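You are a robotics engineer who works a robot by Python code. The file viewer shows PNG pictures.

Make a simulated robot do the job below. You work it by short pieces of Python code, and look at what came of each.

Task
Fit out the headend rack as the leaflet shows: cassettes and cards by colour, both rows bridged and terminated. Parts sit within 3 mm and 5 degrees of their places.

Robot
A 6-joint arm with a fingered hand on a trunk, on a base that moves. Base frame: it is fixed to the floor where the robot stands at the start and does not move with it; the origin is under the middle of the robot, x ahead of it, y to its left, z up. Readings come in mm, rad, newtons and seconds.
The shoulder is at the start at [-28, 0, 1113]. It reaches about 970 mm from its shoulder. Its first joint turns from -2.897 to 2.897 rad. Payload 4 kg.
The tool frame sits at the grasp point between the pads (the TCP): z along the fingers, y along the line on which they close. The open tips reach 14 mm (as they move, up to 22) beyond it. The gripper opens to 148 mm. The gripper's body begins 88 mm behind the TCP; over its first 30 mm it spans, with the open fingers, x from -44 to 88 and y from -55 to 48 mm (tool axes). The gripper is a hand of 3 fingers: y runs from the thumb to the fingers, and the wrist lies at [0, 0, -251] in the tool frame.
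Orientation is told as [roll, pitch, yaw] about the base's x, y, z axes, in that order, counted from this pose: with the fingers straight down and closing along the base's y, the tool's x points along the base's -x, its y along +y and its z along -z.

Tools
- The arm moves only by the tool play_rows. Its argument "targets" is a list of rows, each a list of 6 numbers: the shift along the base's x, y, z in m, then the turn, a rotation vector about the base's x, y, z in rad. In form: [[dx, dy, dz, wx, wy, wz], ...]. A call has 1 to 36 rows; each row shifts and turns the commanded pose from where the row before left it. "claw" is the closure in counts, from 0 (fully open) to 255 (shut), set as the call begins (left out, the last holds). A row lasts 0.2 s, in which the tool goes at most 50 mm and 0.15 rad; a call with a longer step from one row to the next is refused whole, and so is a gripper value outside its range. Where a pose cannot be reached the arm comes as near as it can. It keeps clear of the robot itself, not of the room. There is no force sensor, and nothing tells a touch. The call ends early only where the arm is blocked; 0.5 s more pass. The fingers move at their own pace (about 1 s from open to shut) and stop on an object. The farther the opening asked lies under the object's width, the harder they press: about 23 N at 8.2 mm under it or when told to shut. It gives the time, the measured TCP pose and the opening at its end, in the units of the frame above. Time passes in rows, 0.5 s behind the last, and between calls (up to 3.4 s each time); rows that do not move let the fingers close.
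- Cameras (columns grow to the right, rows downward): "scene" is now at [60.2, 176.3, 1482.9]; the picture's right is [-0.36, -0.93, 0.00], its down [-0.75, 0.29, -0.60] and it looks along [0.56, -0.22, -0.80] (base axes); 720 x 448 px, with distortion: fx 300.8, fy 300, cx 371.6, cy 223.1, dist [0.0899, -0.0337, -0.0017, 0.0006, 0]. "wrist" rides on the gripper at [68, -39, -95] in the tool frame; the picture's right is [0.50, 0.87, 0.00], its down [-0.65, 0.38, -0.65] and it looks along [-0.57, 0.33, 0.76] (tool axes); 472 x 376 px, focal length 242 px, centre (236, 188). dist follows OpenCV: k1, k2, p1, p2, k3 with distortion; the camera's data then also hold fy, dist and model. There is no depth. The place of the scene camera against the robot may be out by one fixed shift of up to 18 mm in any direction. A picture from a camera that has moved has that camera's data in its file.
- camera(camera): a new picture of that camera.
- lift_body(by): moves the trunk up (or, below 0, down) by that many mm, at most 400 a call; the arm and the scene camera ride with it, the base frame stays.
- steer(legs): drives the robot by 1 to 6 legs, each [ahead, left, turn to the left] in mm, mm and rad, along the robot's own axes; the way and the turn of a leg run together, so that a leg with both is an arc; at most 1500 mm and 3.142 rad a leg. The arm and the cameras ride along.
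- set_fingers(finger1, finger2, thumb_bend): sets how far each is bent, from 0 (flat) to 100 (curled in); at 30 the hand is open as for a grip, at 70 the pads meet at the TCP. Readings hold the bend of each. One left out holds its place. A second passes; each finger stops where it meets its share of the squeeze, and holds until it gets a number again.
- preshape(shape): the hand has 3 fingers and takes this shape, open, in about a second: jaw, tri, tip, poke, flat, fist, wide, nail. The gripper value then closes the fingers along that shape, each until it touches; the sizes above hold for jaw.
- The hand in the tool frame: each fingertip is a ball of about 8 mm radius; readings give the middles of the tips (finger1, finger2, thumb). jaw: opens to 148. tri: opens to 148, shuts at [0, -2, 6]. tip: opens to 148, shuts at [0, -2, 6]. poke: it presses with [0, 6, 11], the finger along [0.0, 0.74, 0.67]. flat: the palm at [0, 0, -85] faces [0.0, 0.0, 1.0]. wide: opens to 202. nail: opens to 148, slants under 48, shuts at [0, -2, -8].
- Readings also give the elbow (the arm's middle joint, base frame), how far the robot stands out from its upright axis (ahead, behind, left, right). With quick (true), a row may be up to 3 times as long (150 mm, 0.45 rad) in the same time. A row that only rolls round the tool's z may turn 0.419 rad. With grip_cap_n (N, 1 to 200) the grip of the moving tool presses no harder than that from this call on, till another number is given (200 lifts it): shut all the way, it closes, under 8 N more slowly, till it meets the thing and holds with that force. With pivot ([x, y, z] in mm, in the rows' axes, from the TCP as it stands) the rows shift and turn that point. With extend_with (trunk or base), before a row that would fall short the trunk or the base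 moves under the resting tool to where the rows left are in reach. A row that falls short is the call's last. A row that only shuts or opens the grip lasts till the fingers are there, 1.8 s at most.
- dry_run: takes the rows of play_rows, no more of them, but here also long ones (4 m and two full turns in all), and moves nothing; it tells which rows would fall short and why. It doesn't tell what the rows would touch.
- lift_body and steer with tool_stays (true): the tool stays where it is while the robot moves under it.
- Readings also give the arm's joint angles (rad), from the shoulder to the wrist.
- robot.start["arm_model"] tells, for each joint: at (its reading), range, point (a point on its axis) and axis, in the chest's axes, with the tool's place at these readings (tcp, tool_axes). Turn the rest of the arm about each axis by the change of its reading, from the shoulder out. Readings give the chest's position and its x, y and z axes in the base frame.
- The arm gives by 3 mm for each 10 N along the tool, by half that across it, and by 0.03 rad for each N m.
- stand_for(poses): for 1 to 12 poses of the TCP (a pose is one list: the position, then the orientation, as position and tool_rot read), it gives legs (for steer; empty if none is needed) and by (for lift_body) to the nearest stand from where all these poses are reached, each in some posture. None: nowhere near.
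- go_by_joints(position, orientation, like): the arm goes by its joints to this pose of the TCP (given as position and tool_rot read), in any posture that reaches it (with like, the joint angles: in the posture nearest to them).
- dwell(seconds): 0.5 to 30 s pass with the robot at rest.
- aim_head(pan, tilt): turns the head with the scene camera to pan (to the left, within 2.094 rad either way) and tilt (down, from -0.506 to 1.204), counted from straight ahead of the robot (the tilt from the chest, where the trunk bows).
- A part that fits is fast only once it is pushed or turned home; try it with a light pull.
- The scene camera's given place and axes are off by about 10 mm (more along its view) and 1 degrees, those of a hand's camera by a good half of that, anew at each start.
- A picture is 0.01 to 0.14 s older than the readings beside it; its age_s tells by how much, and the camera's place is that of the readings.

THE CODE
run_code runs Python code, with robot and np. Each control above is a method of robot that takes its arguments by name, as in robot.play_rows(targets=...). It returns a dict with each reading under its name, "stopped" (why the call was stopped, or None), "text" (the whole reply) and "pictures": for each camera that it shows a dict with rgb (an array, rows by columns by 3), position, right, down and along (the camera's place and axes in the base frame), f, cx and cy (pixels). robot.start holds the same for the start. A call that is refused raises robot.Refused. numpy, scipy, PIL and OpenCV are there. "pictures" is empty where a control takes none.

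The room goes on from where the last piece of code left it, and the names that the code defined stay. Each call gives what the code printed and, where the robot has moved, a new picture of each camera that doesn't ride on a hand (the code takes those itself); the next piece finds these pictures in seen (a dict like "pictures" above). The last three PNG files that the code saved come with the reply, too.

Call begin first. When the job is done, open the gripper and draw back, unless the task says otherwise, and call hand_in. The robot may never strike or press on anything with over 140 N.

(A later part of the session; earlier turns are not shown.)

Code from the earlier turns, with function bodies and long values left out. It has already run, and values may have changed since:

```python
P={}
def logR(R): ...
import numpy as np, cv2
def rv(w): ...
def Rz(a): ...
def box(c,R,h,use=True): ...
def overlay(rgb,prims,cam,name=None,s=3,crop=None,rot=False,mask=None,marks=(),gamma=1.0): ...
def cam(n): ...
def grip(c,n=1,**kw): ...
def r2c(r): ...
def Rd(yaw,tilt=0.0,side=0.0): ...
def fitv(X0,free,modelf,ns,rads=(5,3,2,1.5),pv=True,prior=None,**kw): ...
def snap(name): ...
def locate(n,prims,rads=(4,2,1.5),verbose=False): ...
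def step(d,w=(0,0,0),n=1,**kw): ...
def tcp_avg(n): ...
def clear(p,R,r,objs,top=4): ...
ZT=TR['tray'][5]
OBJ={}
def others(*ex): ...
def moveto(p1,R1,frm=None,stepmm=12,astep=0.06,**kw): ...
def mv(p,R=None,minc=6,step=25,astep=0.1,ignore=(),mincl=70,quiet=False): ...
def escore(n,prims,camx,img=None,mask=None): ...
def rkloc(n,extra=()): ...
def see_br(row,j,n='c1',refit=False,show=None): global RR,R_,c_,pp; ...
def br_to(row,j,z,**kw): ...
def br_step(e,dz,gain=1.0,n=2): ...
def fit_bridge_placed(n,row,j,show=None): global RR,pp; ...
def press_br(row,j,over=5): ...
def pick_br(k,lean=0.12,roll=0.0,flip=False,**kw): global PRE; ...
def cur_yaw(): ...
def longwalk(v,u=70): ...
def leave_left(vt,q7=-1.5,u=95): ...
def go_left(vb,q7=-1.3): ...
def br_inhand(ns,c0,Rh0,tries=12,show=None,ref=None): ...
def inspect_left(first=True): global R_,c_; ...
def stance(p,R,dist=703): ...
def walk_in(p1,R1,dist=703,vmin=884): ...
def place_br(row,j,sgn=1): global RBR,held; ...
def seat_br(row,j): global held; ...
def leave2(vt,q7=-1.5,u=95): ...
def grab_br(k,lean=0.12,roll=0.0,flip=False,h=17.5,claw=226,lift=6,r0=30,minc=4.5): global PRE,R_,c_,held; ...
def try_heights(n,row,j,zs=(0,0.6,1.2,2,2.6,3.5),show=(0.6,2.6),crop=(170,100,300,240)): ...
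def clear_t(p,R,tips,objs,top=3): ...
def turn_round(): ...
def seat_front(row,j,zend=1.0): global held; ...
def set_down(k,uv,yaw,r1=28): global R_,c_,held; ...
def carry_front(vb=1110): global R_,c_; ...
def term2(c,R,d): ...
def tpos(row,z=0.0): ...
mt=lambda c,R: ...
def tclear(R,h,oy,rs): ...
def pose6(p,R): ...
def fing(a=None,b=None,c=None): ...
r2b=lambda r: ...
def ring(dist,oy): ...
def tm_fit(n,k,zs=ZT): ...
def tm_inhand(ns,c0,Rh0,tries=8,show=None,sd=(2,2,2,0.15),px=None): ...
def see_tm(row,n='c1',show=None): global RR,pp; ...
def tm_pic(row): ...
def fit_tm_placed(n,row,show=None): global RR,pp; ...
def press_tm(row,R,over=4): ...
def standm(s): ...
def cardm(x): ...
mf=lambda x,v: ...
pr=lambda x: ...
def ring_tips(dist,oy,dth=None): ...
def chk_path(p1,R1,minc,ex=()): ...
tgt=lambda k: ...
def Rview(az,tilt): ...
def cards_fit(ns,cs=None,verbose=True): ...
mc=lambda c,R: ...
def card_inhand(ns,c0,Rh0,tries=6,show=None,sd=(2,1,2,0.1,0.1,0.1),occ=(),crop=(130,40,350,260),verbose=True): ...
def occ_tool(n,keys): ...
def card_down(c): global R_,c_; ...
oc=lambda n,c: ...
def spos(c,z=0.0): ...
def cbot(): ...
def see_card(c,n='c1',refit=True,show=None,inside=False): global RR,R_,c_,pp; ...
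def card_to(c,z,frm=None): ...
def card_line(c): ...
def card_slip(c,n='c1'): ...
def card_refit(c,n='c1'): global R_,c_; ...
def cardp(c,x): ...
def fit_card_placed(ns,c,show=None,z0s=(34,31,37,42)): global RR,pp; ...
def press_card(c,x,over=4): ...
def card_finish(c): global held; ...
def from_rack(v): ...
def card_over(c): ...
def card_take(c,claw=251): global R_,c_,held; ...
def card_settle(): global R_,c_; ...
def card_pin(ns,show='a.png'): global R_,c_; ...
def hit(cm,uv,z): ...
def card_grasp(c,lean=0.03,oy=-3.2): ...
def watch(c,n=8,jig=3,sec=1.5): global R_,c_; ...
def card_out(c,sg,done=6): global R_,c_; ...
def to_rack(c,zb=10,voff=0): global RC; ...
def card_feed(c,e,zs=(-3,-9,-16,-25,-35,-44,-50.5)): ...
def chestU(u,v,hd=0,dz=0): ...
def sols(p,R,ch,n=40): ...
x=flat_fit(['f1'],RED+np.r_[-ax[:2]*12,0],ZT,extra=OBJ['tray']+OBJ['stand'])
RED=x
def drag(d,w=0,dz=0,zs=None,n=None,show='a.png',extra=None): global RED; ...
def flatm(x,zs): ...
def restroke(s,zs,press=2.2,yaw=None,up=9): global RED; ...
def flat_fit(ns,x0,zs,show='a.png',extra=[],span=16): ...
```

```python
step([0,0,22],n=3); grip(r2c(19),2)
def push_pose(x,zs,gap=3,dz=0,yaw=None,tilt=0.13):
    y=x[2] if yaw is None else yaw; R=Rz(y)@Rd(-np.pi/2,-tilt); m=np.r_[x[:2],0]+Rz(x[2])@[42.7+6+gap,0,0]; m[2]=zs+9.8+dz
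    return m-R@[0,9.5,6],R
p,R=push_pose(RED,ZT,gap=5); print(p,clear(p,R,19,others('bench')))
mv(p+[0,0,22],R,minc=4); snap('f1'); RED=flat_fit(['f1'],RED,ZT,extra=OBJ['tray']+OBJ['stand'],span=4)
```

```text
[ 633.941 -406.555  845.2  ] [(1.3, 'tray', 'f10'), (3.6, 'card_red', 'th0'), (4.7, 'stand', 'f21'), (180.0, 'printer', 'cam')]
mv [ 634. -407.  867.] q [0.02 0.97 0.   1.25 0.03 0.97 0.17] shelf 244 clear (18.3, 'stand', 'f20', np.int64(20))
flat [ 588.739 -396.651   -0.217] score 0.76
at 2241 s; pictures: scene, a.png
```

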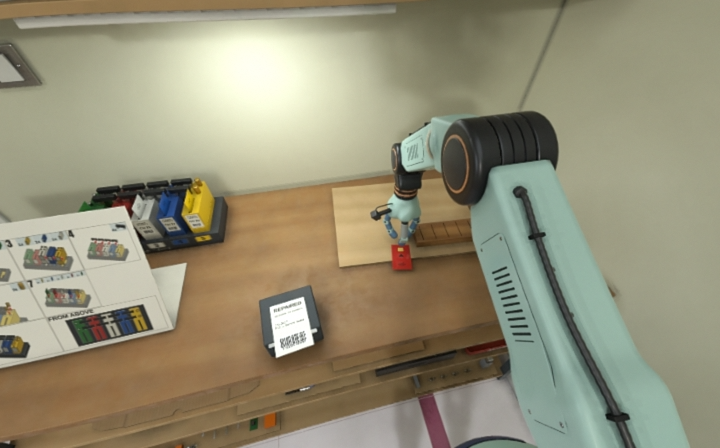

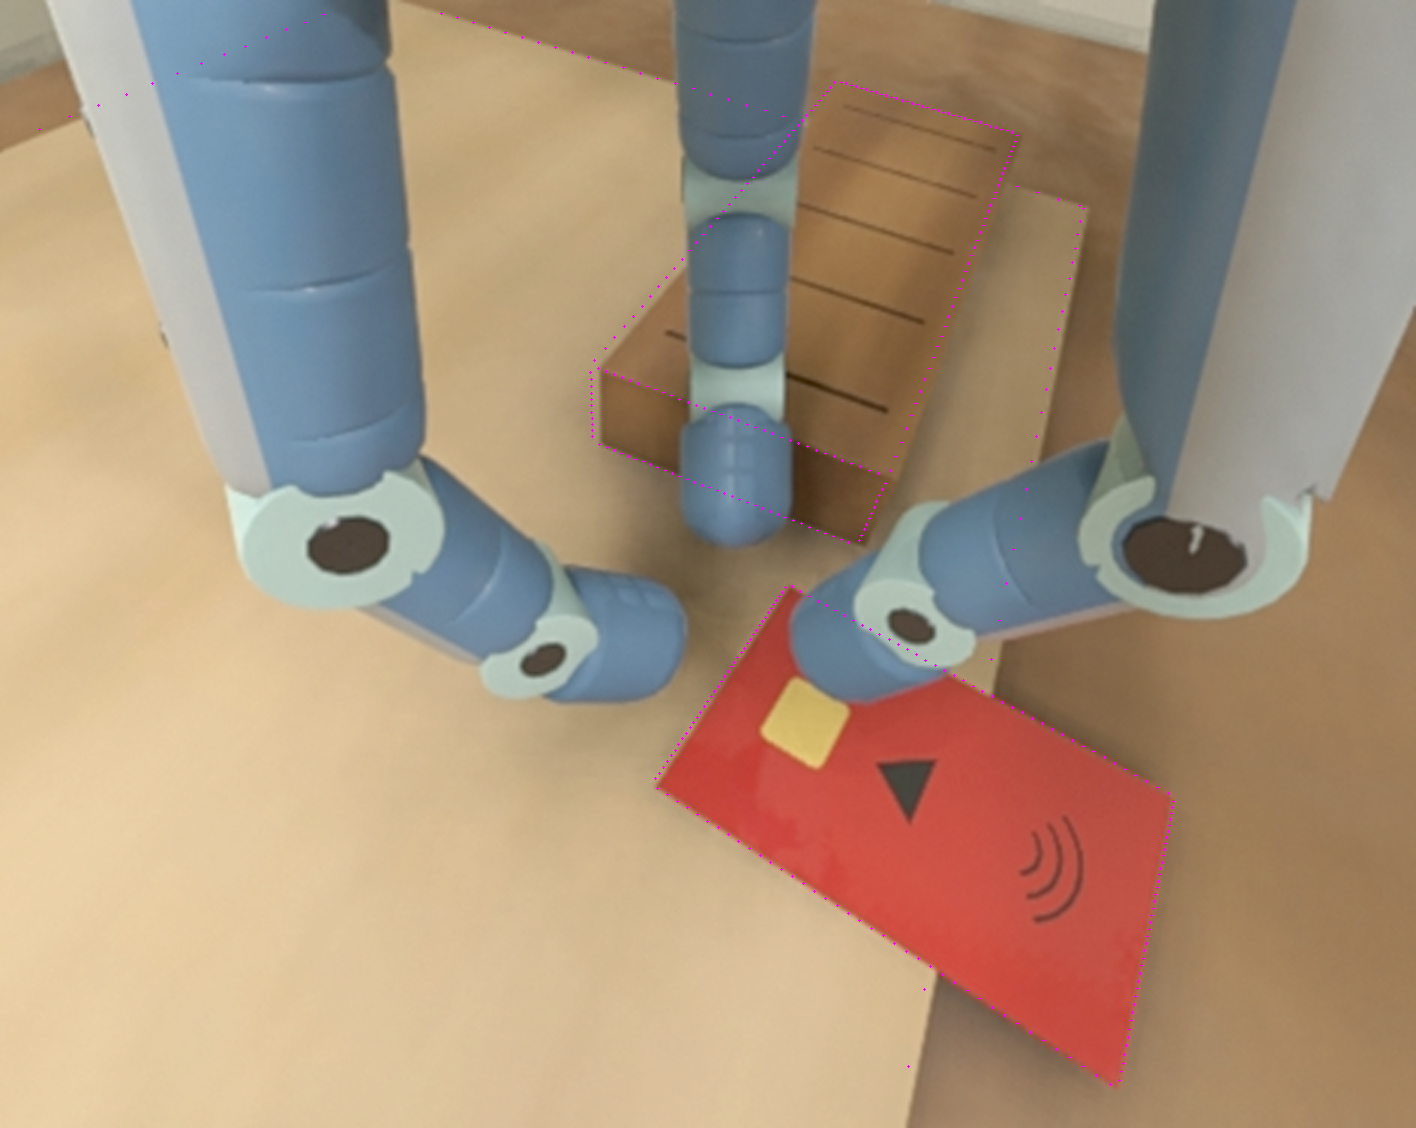

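```python
p,R=push_pose(RED,ZT,gap=4); p=p+[0,3,0]; print(clear(p,R,19,others('bench')))
moveto(p+[0,0,5],R,tcp_avg('f1'),stepmm=6); snap('f1'); moveto(p+[0,0,-0.2],R,tcp_avg('f1'),stepmm=2); snap('f1'); print(tcp_avg('f1')[0].round(1),p.round(1))
ax=Rz(RED[2])@[1,0,0]; drag(-ax[:2]*20,0.04)
```

```text
[(1.3, 'tray', 'f10'), (3.1, 'card_red', 'f20'), (7.4, 'stand', 'f21'), (176.2, 'printer', 'cam')]
[ 632.1 -402.9  846.3] [ 631.8 -403.1  845.2]
flat [ 575.112 -393.833   -0.197] score 0.86
   tcp [ 612.2 -398.8  845.2] slip [ 6.51  0.25 -0.02] tcp in card [37.3  2.3]
at 2245 s; pictures: scene, a.png
```

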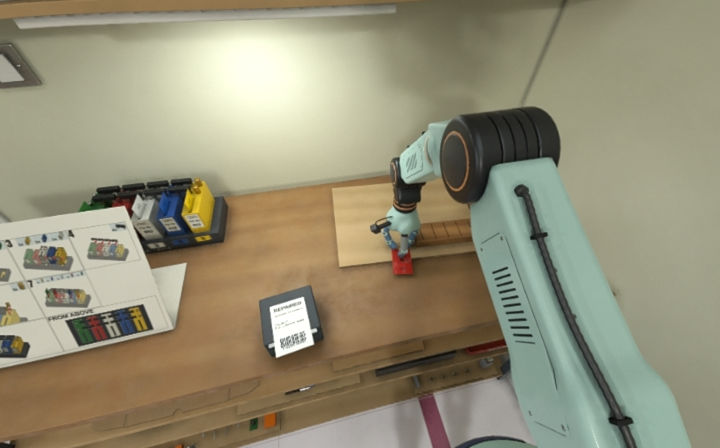

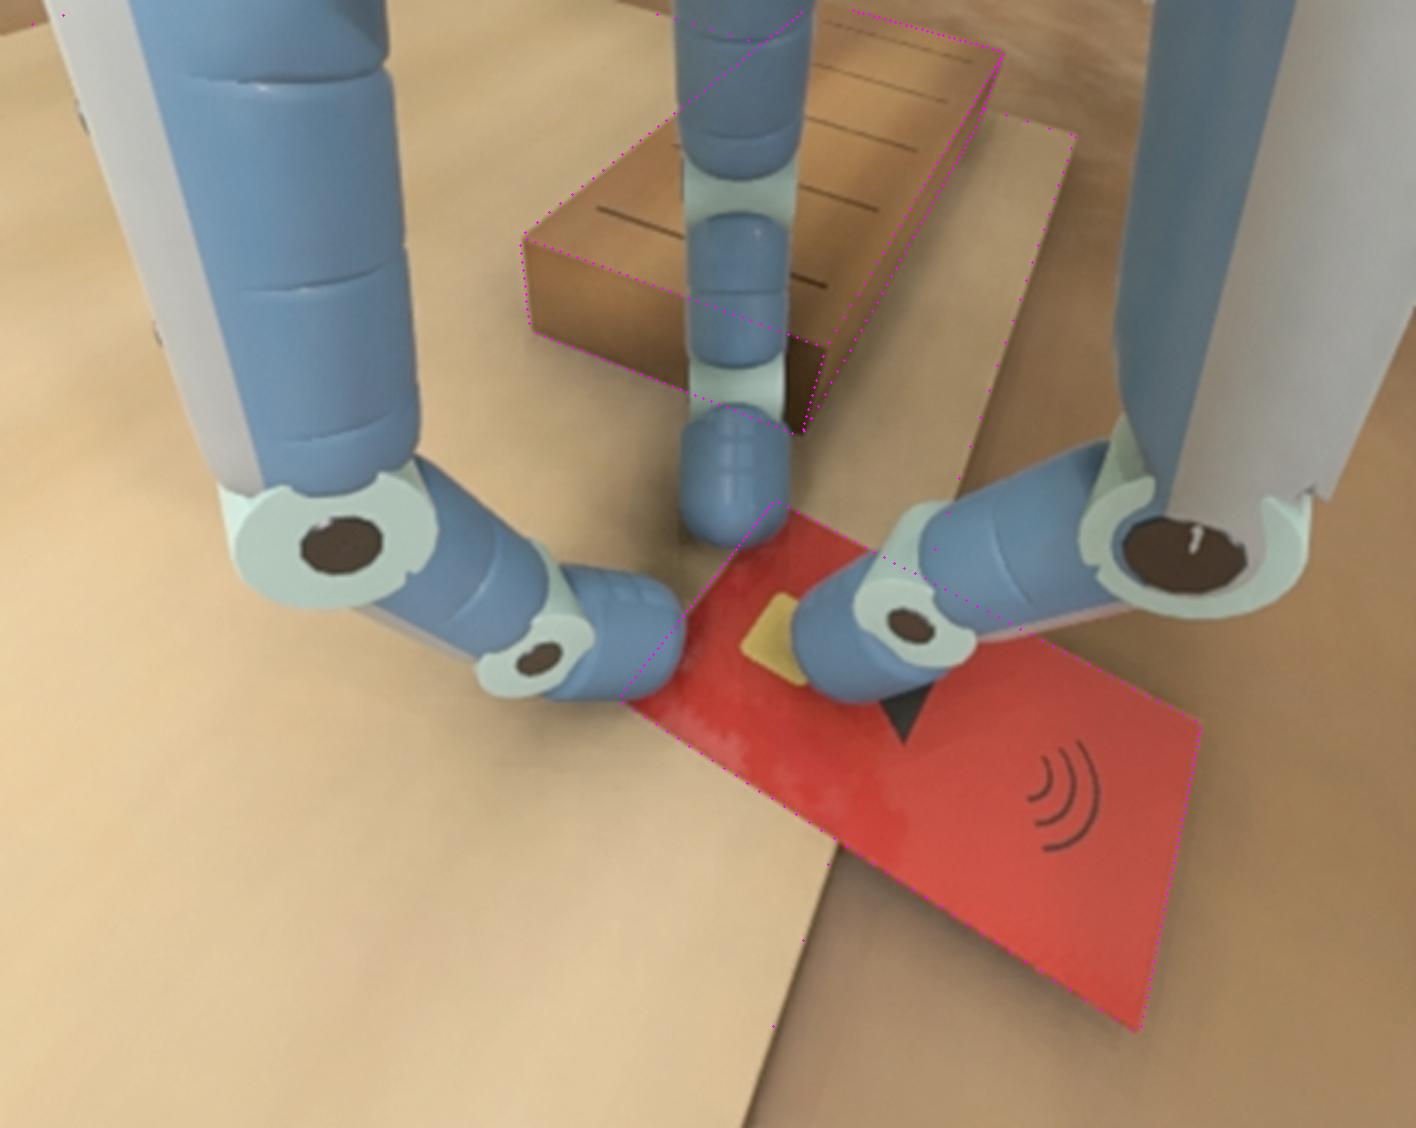

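```python
drag([-27,3],0.12,dz=-0.2)
```

```text
flat [ 547.983 -398.227   -0.07 ] score 0.86
   tcp [ 584.7 -396.8  845.9] slip [ 0.62 -1.89  0.01] tcp in card [36.6  4. ]
at 2247 s; pictures: scene, a.png
```

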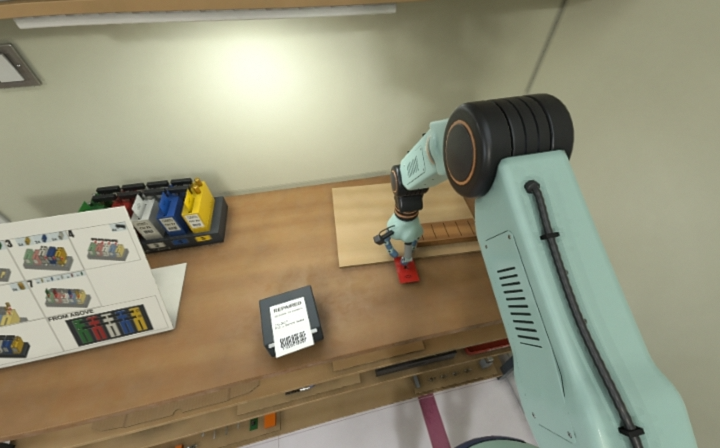

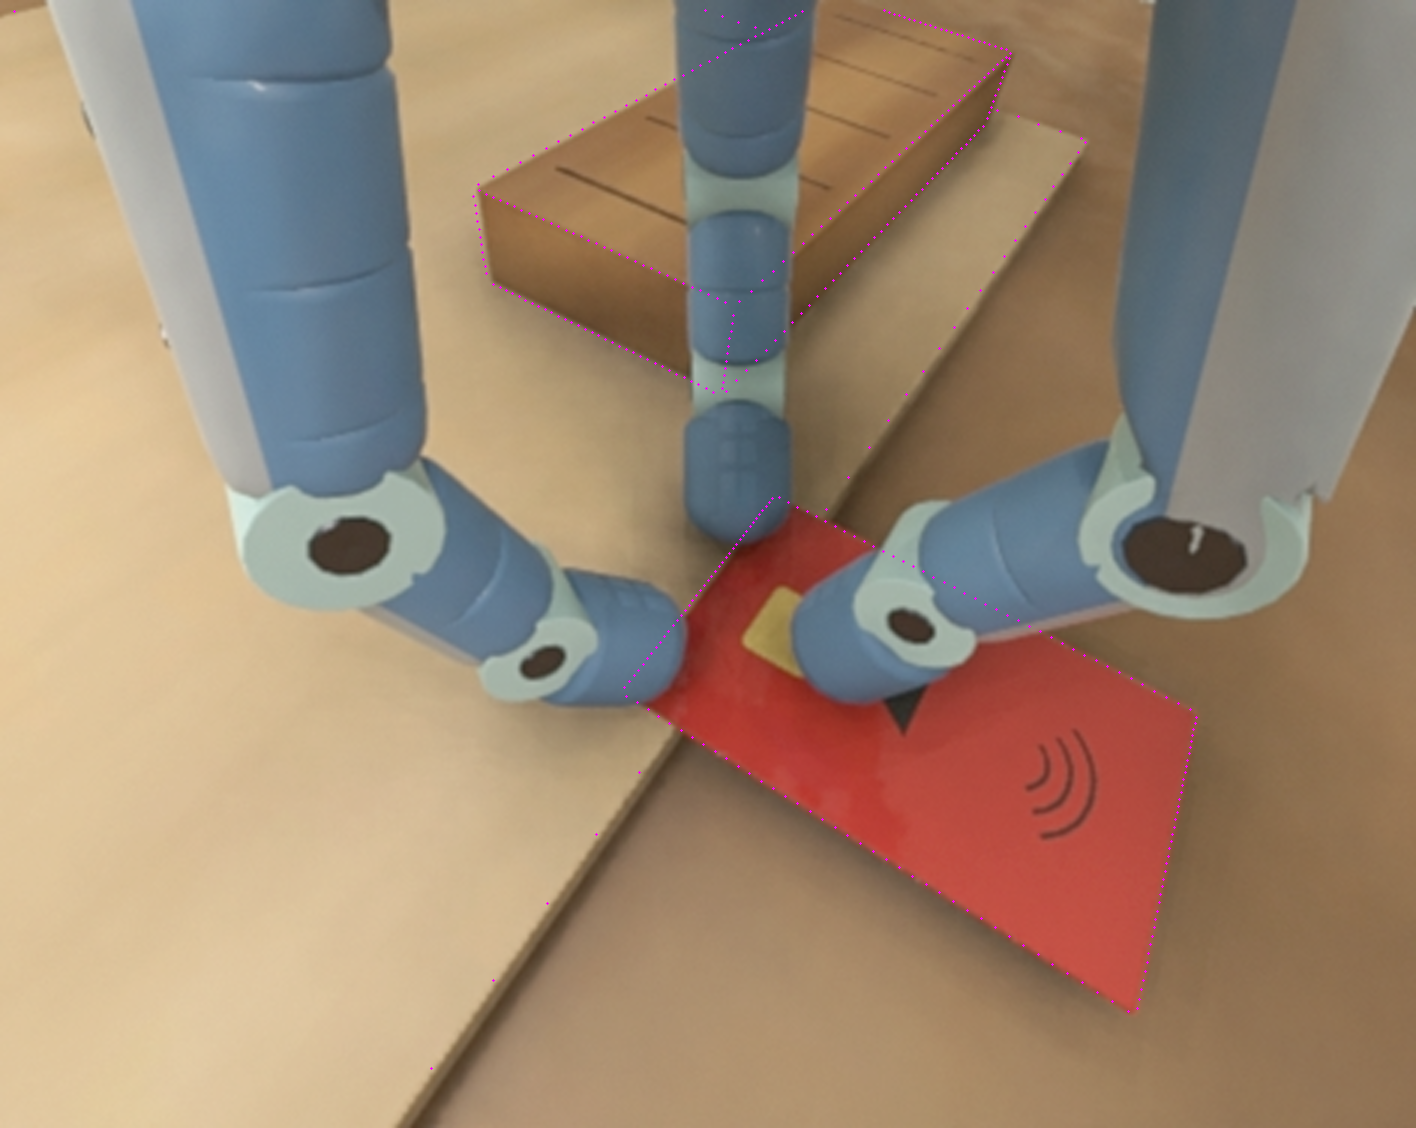

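```python
step([0,0,3],n=6); step([0,0,14],n=3); grip(r2c(13),2); snap('f1')
ZB=822.2
def ramp(x): # x: u,v,yaw,pitch, z of front lower edge
    R=Rz(x[2])@rv([0,-x[3],0]); return [box(np.array([x[0],x[1],ZB+0.7+42.7*np.sin(x[3])]),R,[42.7,26.8,0.7],'top')]
X,V=fitv(dict(x=np.r_[RED,0.08]),dict(x=None),lambda x,v:ramp(x['x']),['f1'],rads=(7,4,2.5,1.5),pv=False,verbose=False); xr=X['x']; print(xr.round(3),escore('f1',ramp(xr),cam('f1')))
overlay(P['f1']['rgb'],ramp(xr)+OBJ['tray'],cam('f1'),'a.png',s=3,rot=True,gamma=0.8);
```

```text
[ 549.821 -397.885   -0.076    0.103] 0.737707308107411
at 2250 s; pictures: scene, a.png
```

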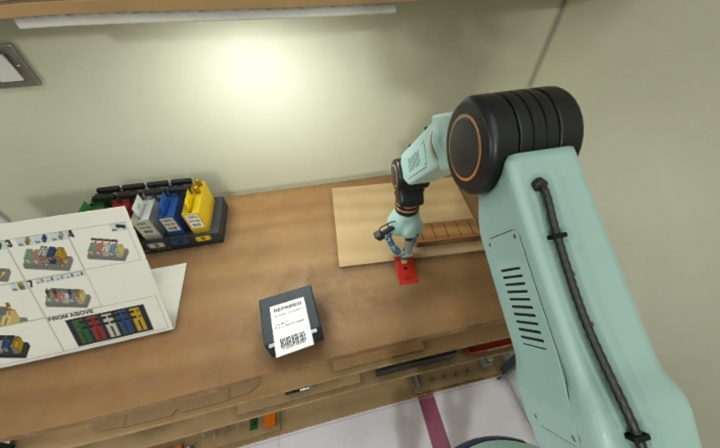

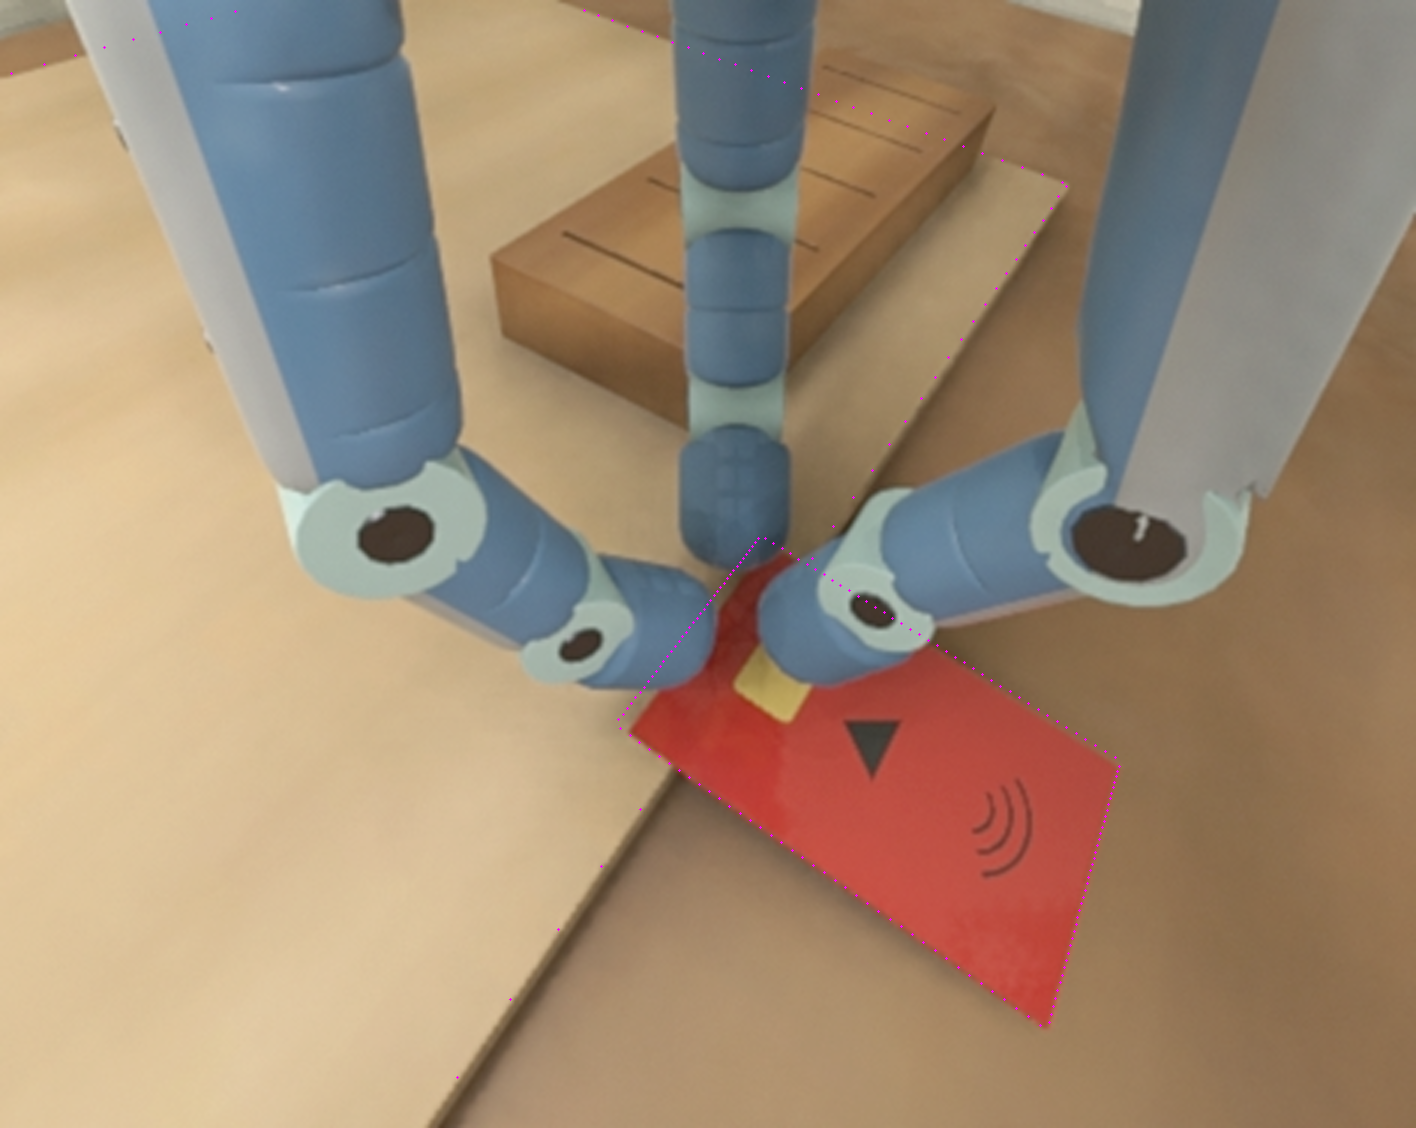

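```python
RED=np.array([548.5,-398,-0.075]); ax=Rz(RED[2])@[1,0,0]
R=Rz(RED[2])@Rd(-np.pi/2,0.06); t=np.r_[RED[:2],826.4+9.8]+ax*(-8); p=t-R@[0,0,6]
moveto(p+[0,0,8],R,tcp_avg('f1'),stepmm=10); snap('f1'); moveto(p+[0,0,-2.2],R,tcp_avg('f1'),stepmm=3); snap('f1'); print(tcp_avg('f1')[0].round(1),p.round(1))
drag(-ax[:2]*20,0,dz=-1.0,zs=ZB)
```

```text
[ 541.4 -397.3  841.7] [ 540.2 -397.4  842.2]
flat [ 545.323 -399.455   -0.158] score 0.49
   tcp [ 520.9 -395.8  840.2] slip [17.3  -2.88 -0.08] tcp in card [-24.6  -0.3]
at 2255 s; pictures: scene, a.png
```

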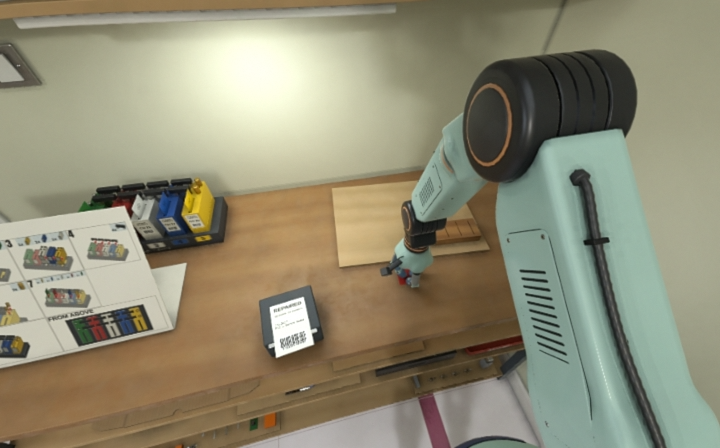

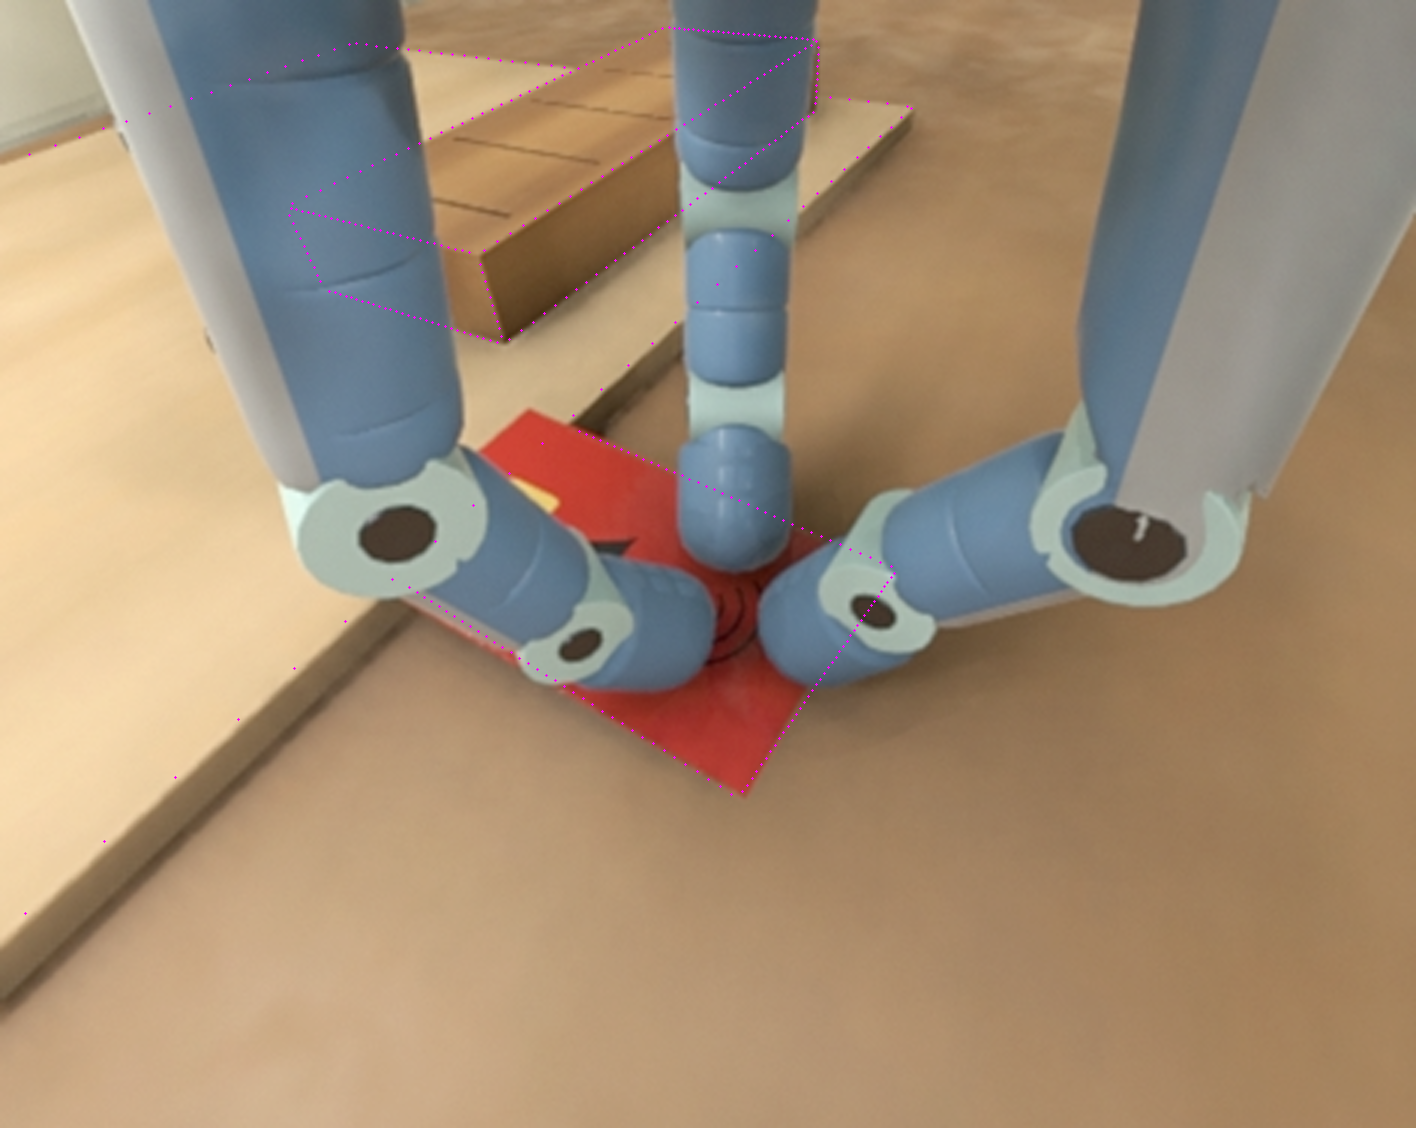

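```python
step([0,0,22],n=3); grip(r2c(19),2); RED=np.array([548.5,-398,-0.075])
p,R=push_pose(RED,ZT,gap=4); mv(p+[0,0,8],R,minc=3,ignore=('card_red',)); snap('f1')
X,V=fitv(dict(x=np.r_[RED,0.08]),dict(x=None),lambda x,v:ramp(x['x']),['f1'],rads=(7,4,2.5,1.5),pv=False,verbose=False); xr=X['x']; print(xr.round(3),escore('f1',ramp(xr),cam('f1')))
RED=xr[:3].copy(); p,R=push_pose(RED,ZT,gap=4)
moveto(p+[0,0,3],R,tcp_avg('f1'),stepmm=4); snap('f1'); moveto(p+[0,0,0.5],R,tcp_avg('f1'),stepmm=2); snap('f1'); print(tcp_avg('f1')[0].round(1),p.round(1))
ax=Rz(RED[2])@[1,0,0]; step(-ax*19,n=10); snap('f1'); print(tcp_avg('f1')[0].round(1))
RED=flat_fit(['f1'],RED-np.r_[ax[:2]*11,0],ZB,extra=OBJ['tray'],span=8)
```

```text
mv [ 592. -401.  853.] q [0.   0.9  0.   1.46 0.01 0.83 0.06] shelf 270 clear (9.3, 'tray', 'f10', np.int64(5))
[ 549.53  -399.22    -0.121   -0.02 ] 0.5290127910102169
[ 593.7 -405.3  846.3] [ 593.3 -404.6  845.2]
[ 574.8 -403.7  846.6]
flat [ 542.219 -398.516   -0.108] score 0.59
at 2261 s; pictures: scene, a.png
```

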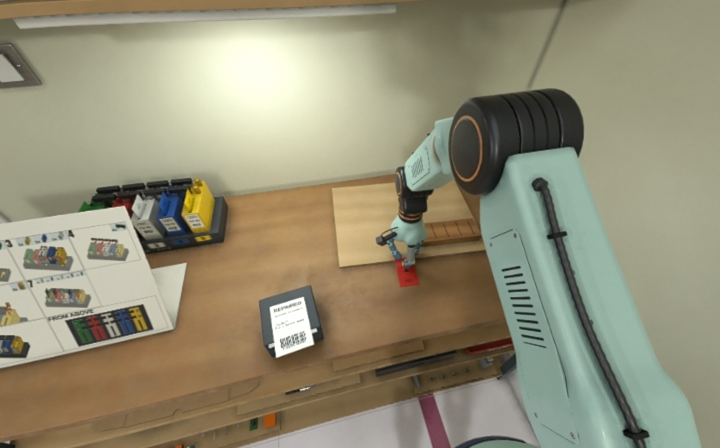

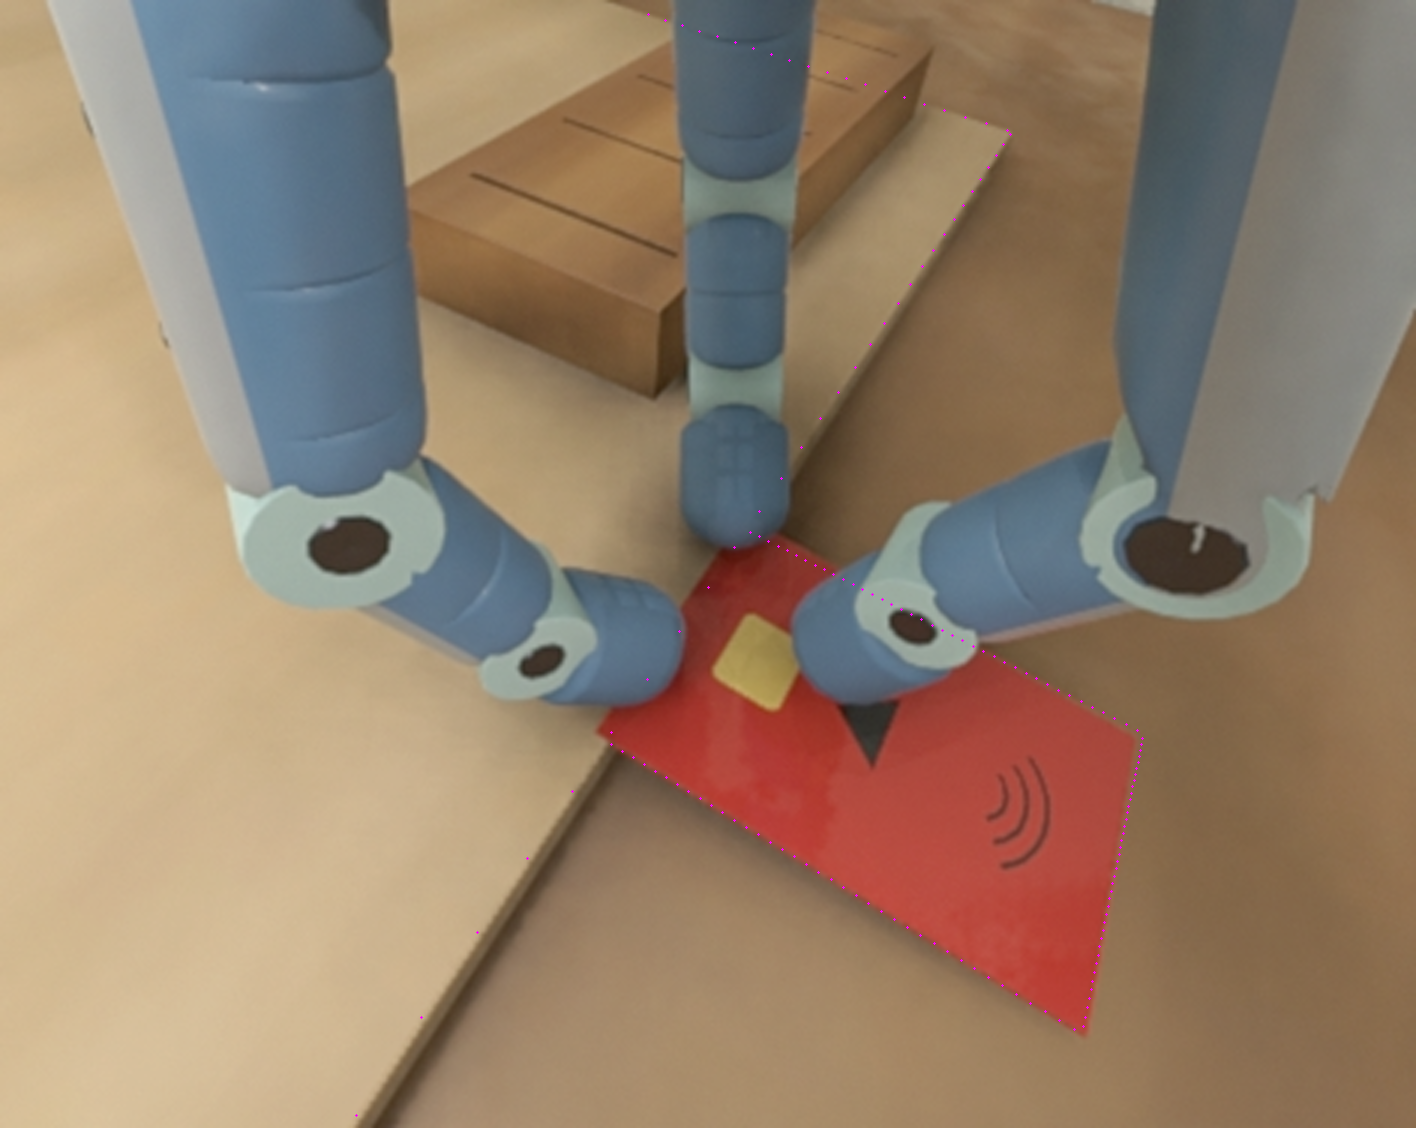

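```python
step([0,0,3],n=1); step(ax*13+[0,2,0],n=2); step([0,0,-4.6],n=3); snap('f1'); print(tcp_avg('f1')[0].round(1))
step(-ax*16,n=8); snap('f1'); print(tcp_avg('f1')[0].round(1))
RED=flat_fit(['f1'],RED-np.r_[ax[:2]*5,0],ZB,extra=OBJ['tray'],span=8)
```

```text
[ 588.2 -402.9  845.9]
[ 571.5 -401.2  845.4]
flat [ 539.53  -395.128   -0.071] score 0.7
at 2266 s; pictures: scene, a.png
```

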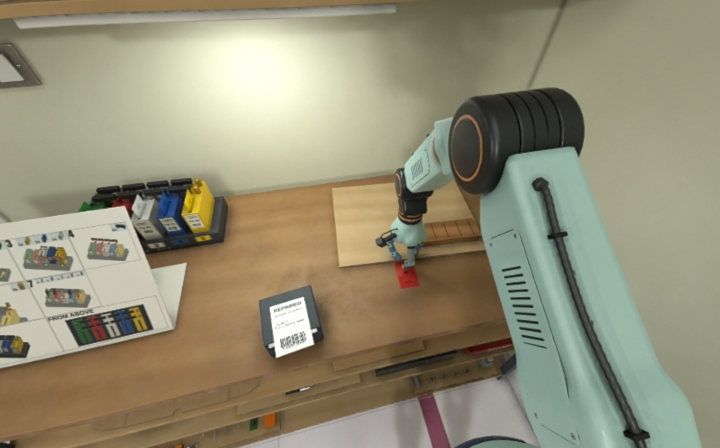

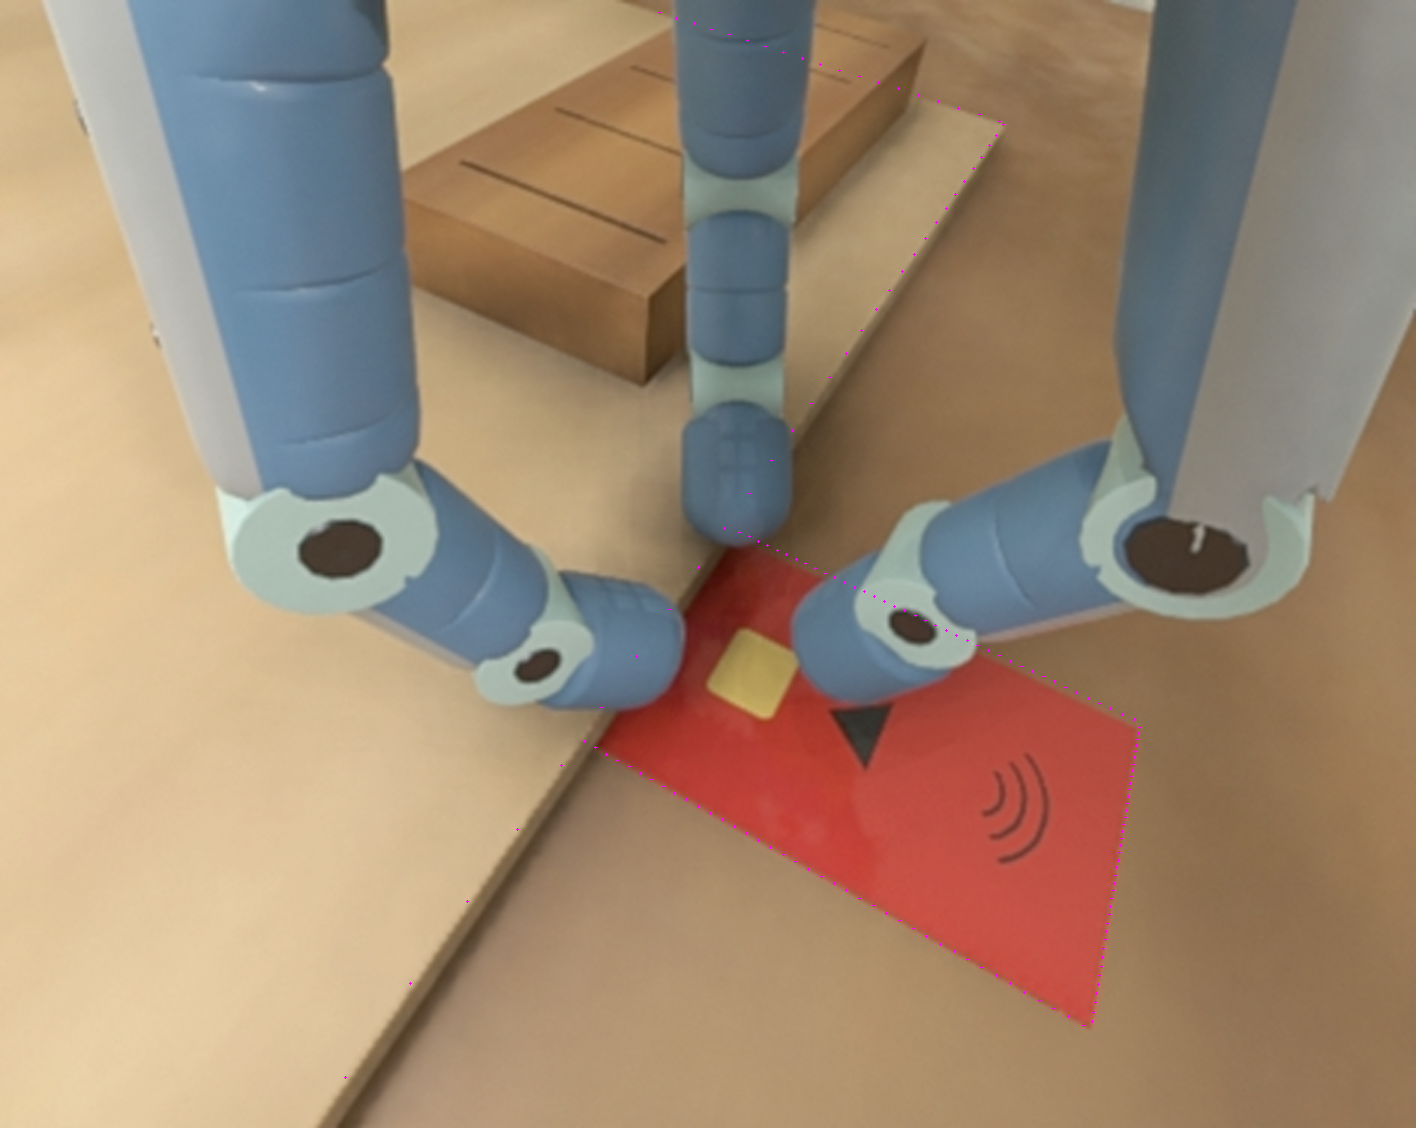

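```python
step([0,0,12],n=2); grip(r2c(13),2); snap('f2'); ax=Rz(RED[2])@[1,0,0]
R=Rz(RED[2])@Rd(-np.pi/2); t=np.r_[RED[:2],ZB+1.4+15.8]+ax*16
mv(t+[0,0,10],R,minc=3,ignore=('card_red',)); snap('f1')
X,V=fitv(dict(x=np.r_[RED,ZB]),dict(x=None),lambda x,v:flatm(x['x'],x['x'][3]),['f1','f2'],rads=(5,2.5,1.5),pv=False,verbose=False); print(X['x'].round(2))
zc=t[2]+2; moveto(t+[0,0,2],R,tcp_avg('f1'),stepmm=3)
for i in range(6):
    snap('f1'); p,_=tcp_avg('f1'); a,Ra,inf=locate('f1',flatm(X['x'],X['x'][3])+OBJ['stand']+OBJ['tray'],rads=(3,2,1.5))
    print('cmd',round(zc,1),'read',p.round(1),'seen',a.round(1))
    if i<5: step([0,0,-1.1],n=1); zc-=1.1
overlay(P['f1']['rgb'],flatm(RED,ZB)+OBJ['tray']+OBJ['stand'],cam('f1'),'a.png',s=3,rot=True,gamma=0.8);
```

```text
mv [ 555. -396.  849.] q [-0.01  0.78  0.    1.75 -0.    0.53  0.08] shelf 294 clear (12.9, 'bench', 'f10', np.int64(1))
[ 536.85 -396.57   -0.07  818.32]
cmd 841.4 read [ 555.3 -400.1  840.4] seen [ 555.7 -398.1  841.1]
cmd 840.3 read [ 555.8 -398.5  838.8] seen [ 555.7 -397.   840. ]
cmd 839.2 read [ 555.9 -398.5  838.9] seen [ 555.8 -397.1  840.1]
cmd 838.1 read [ 555.9 -398.4  837.6] seen [ 555.7 -397.1  839.1]
cmd 837.0 read [ 555.8 -398.9  836.5] seen [ 555.6 -397.6  837.3]
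cmd 835.9 read [ 555.7 -398.7  836.2] seen [ 555.6 -397.4  837. ]
at 2272 s; pictures: scene, a.png
```

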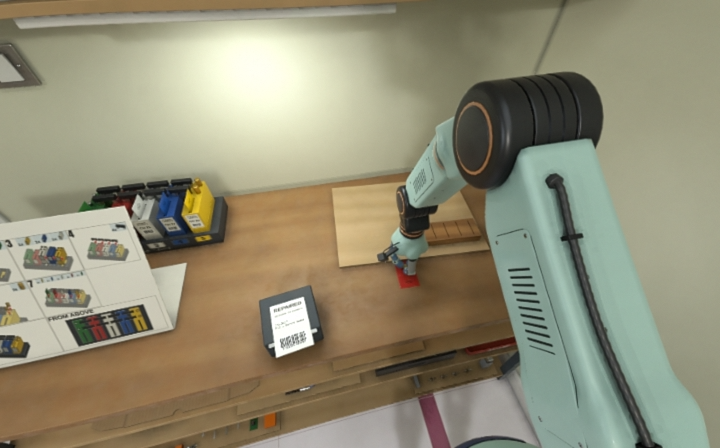

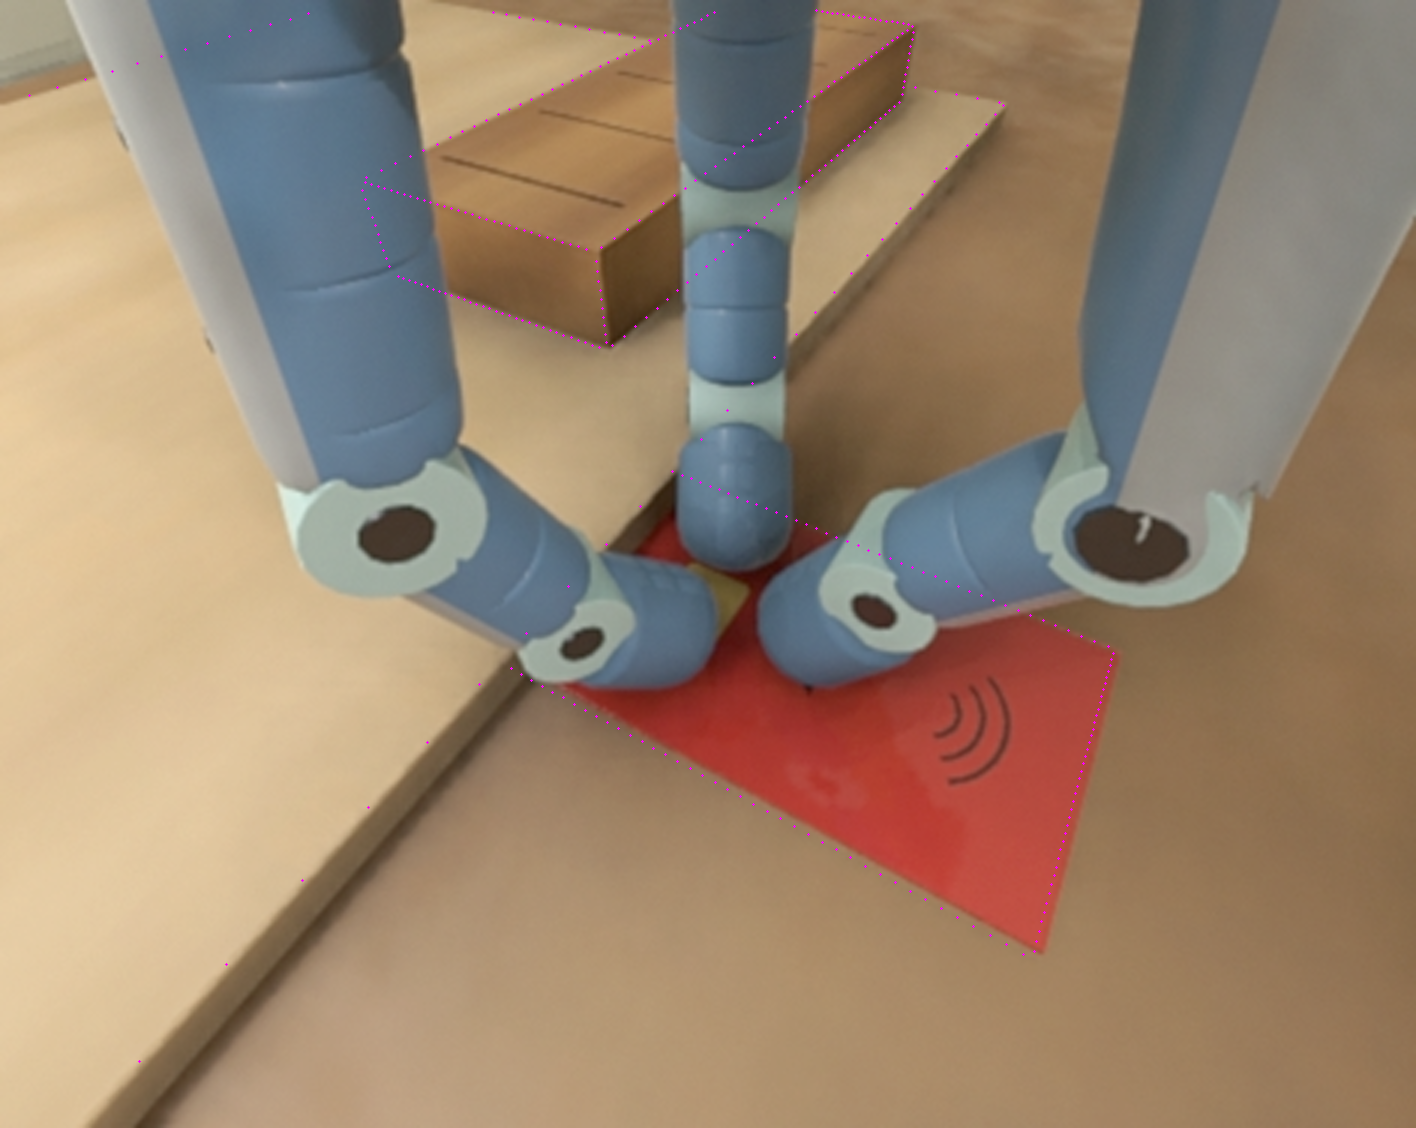

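```python
xf=X['x'].copy()
for i in range(4):
    step([0,0,-1.0],n=1); zc-=1.0
    snap('f1'); p,_=tcp_avg('f1'); a2,Ra,inf=locate('f1',flatm(xf,xf[3])+OBJ['stand']+OBJ['tray'],rads=(3,2,1.5))
    print('cmd',round(zc,1),'read',p.round(1),'seen',a2.round(1))
    if a2[2]-zc>2.8: break
ZB=a2[2]-17.2; print('ZB',ZB); RED=flat_fit(['f1'],xf[:3],ZB,show=None,span=4)
drag(-ax[:2]*20,0,zs=ZB)
```

```text
cmd 834.9 read [ 555.7 -398.7  836.1] seen [ 555.5 -397.4  837. ]
cmd 833.9 read [ 555.6 -398.7  836. ] seen [ 555.5 -397.4  836.9]
ZB 819.6840093242575
flat [ 537.643 -397.06    -0.072] score 0.79
flat [ 527.59  -395.317   -0.075] score 0.73
   tcp [ 537.2 -396.2  835.3] slip [ 8.35 -0.73 -0.  ] tcp in card [ 9.7 -0.2]
at 2274 s; pictures: scene, a.png
```

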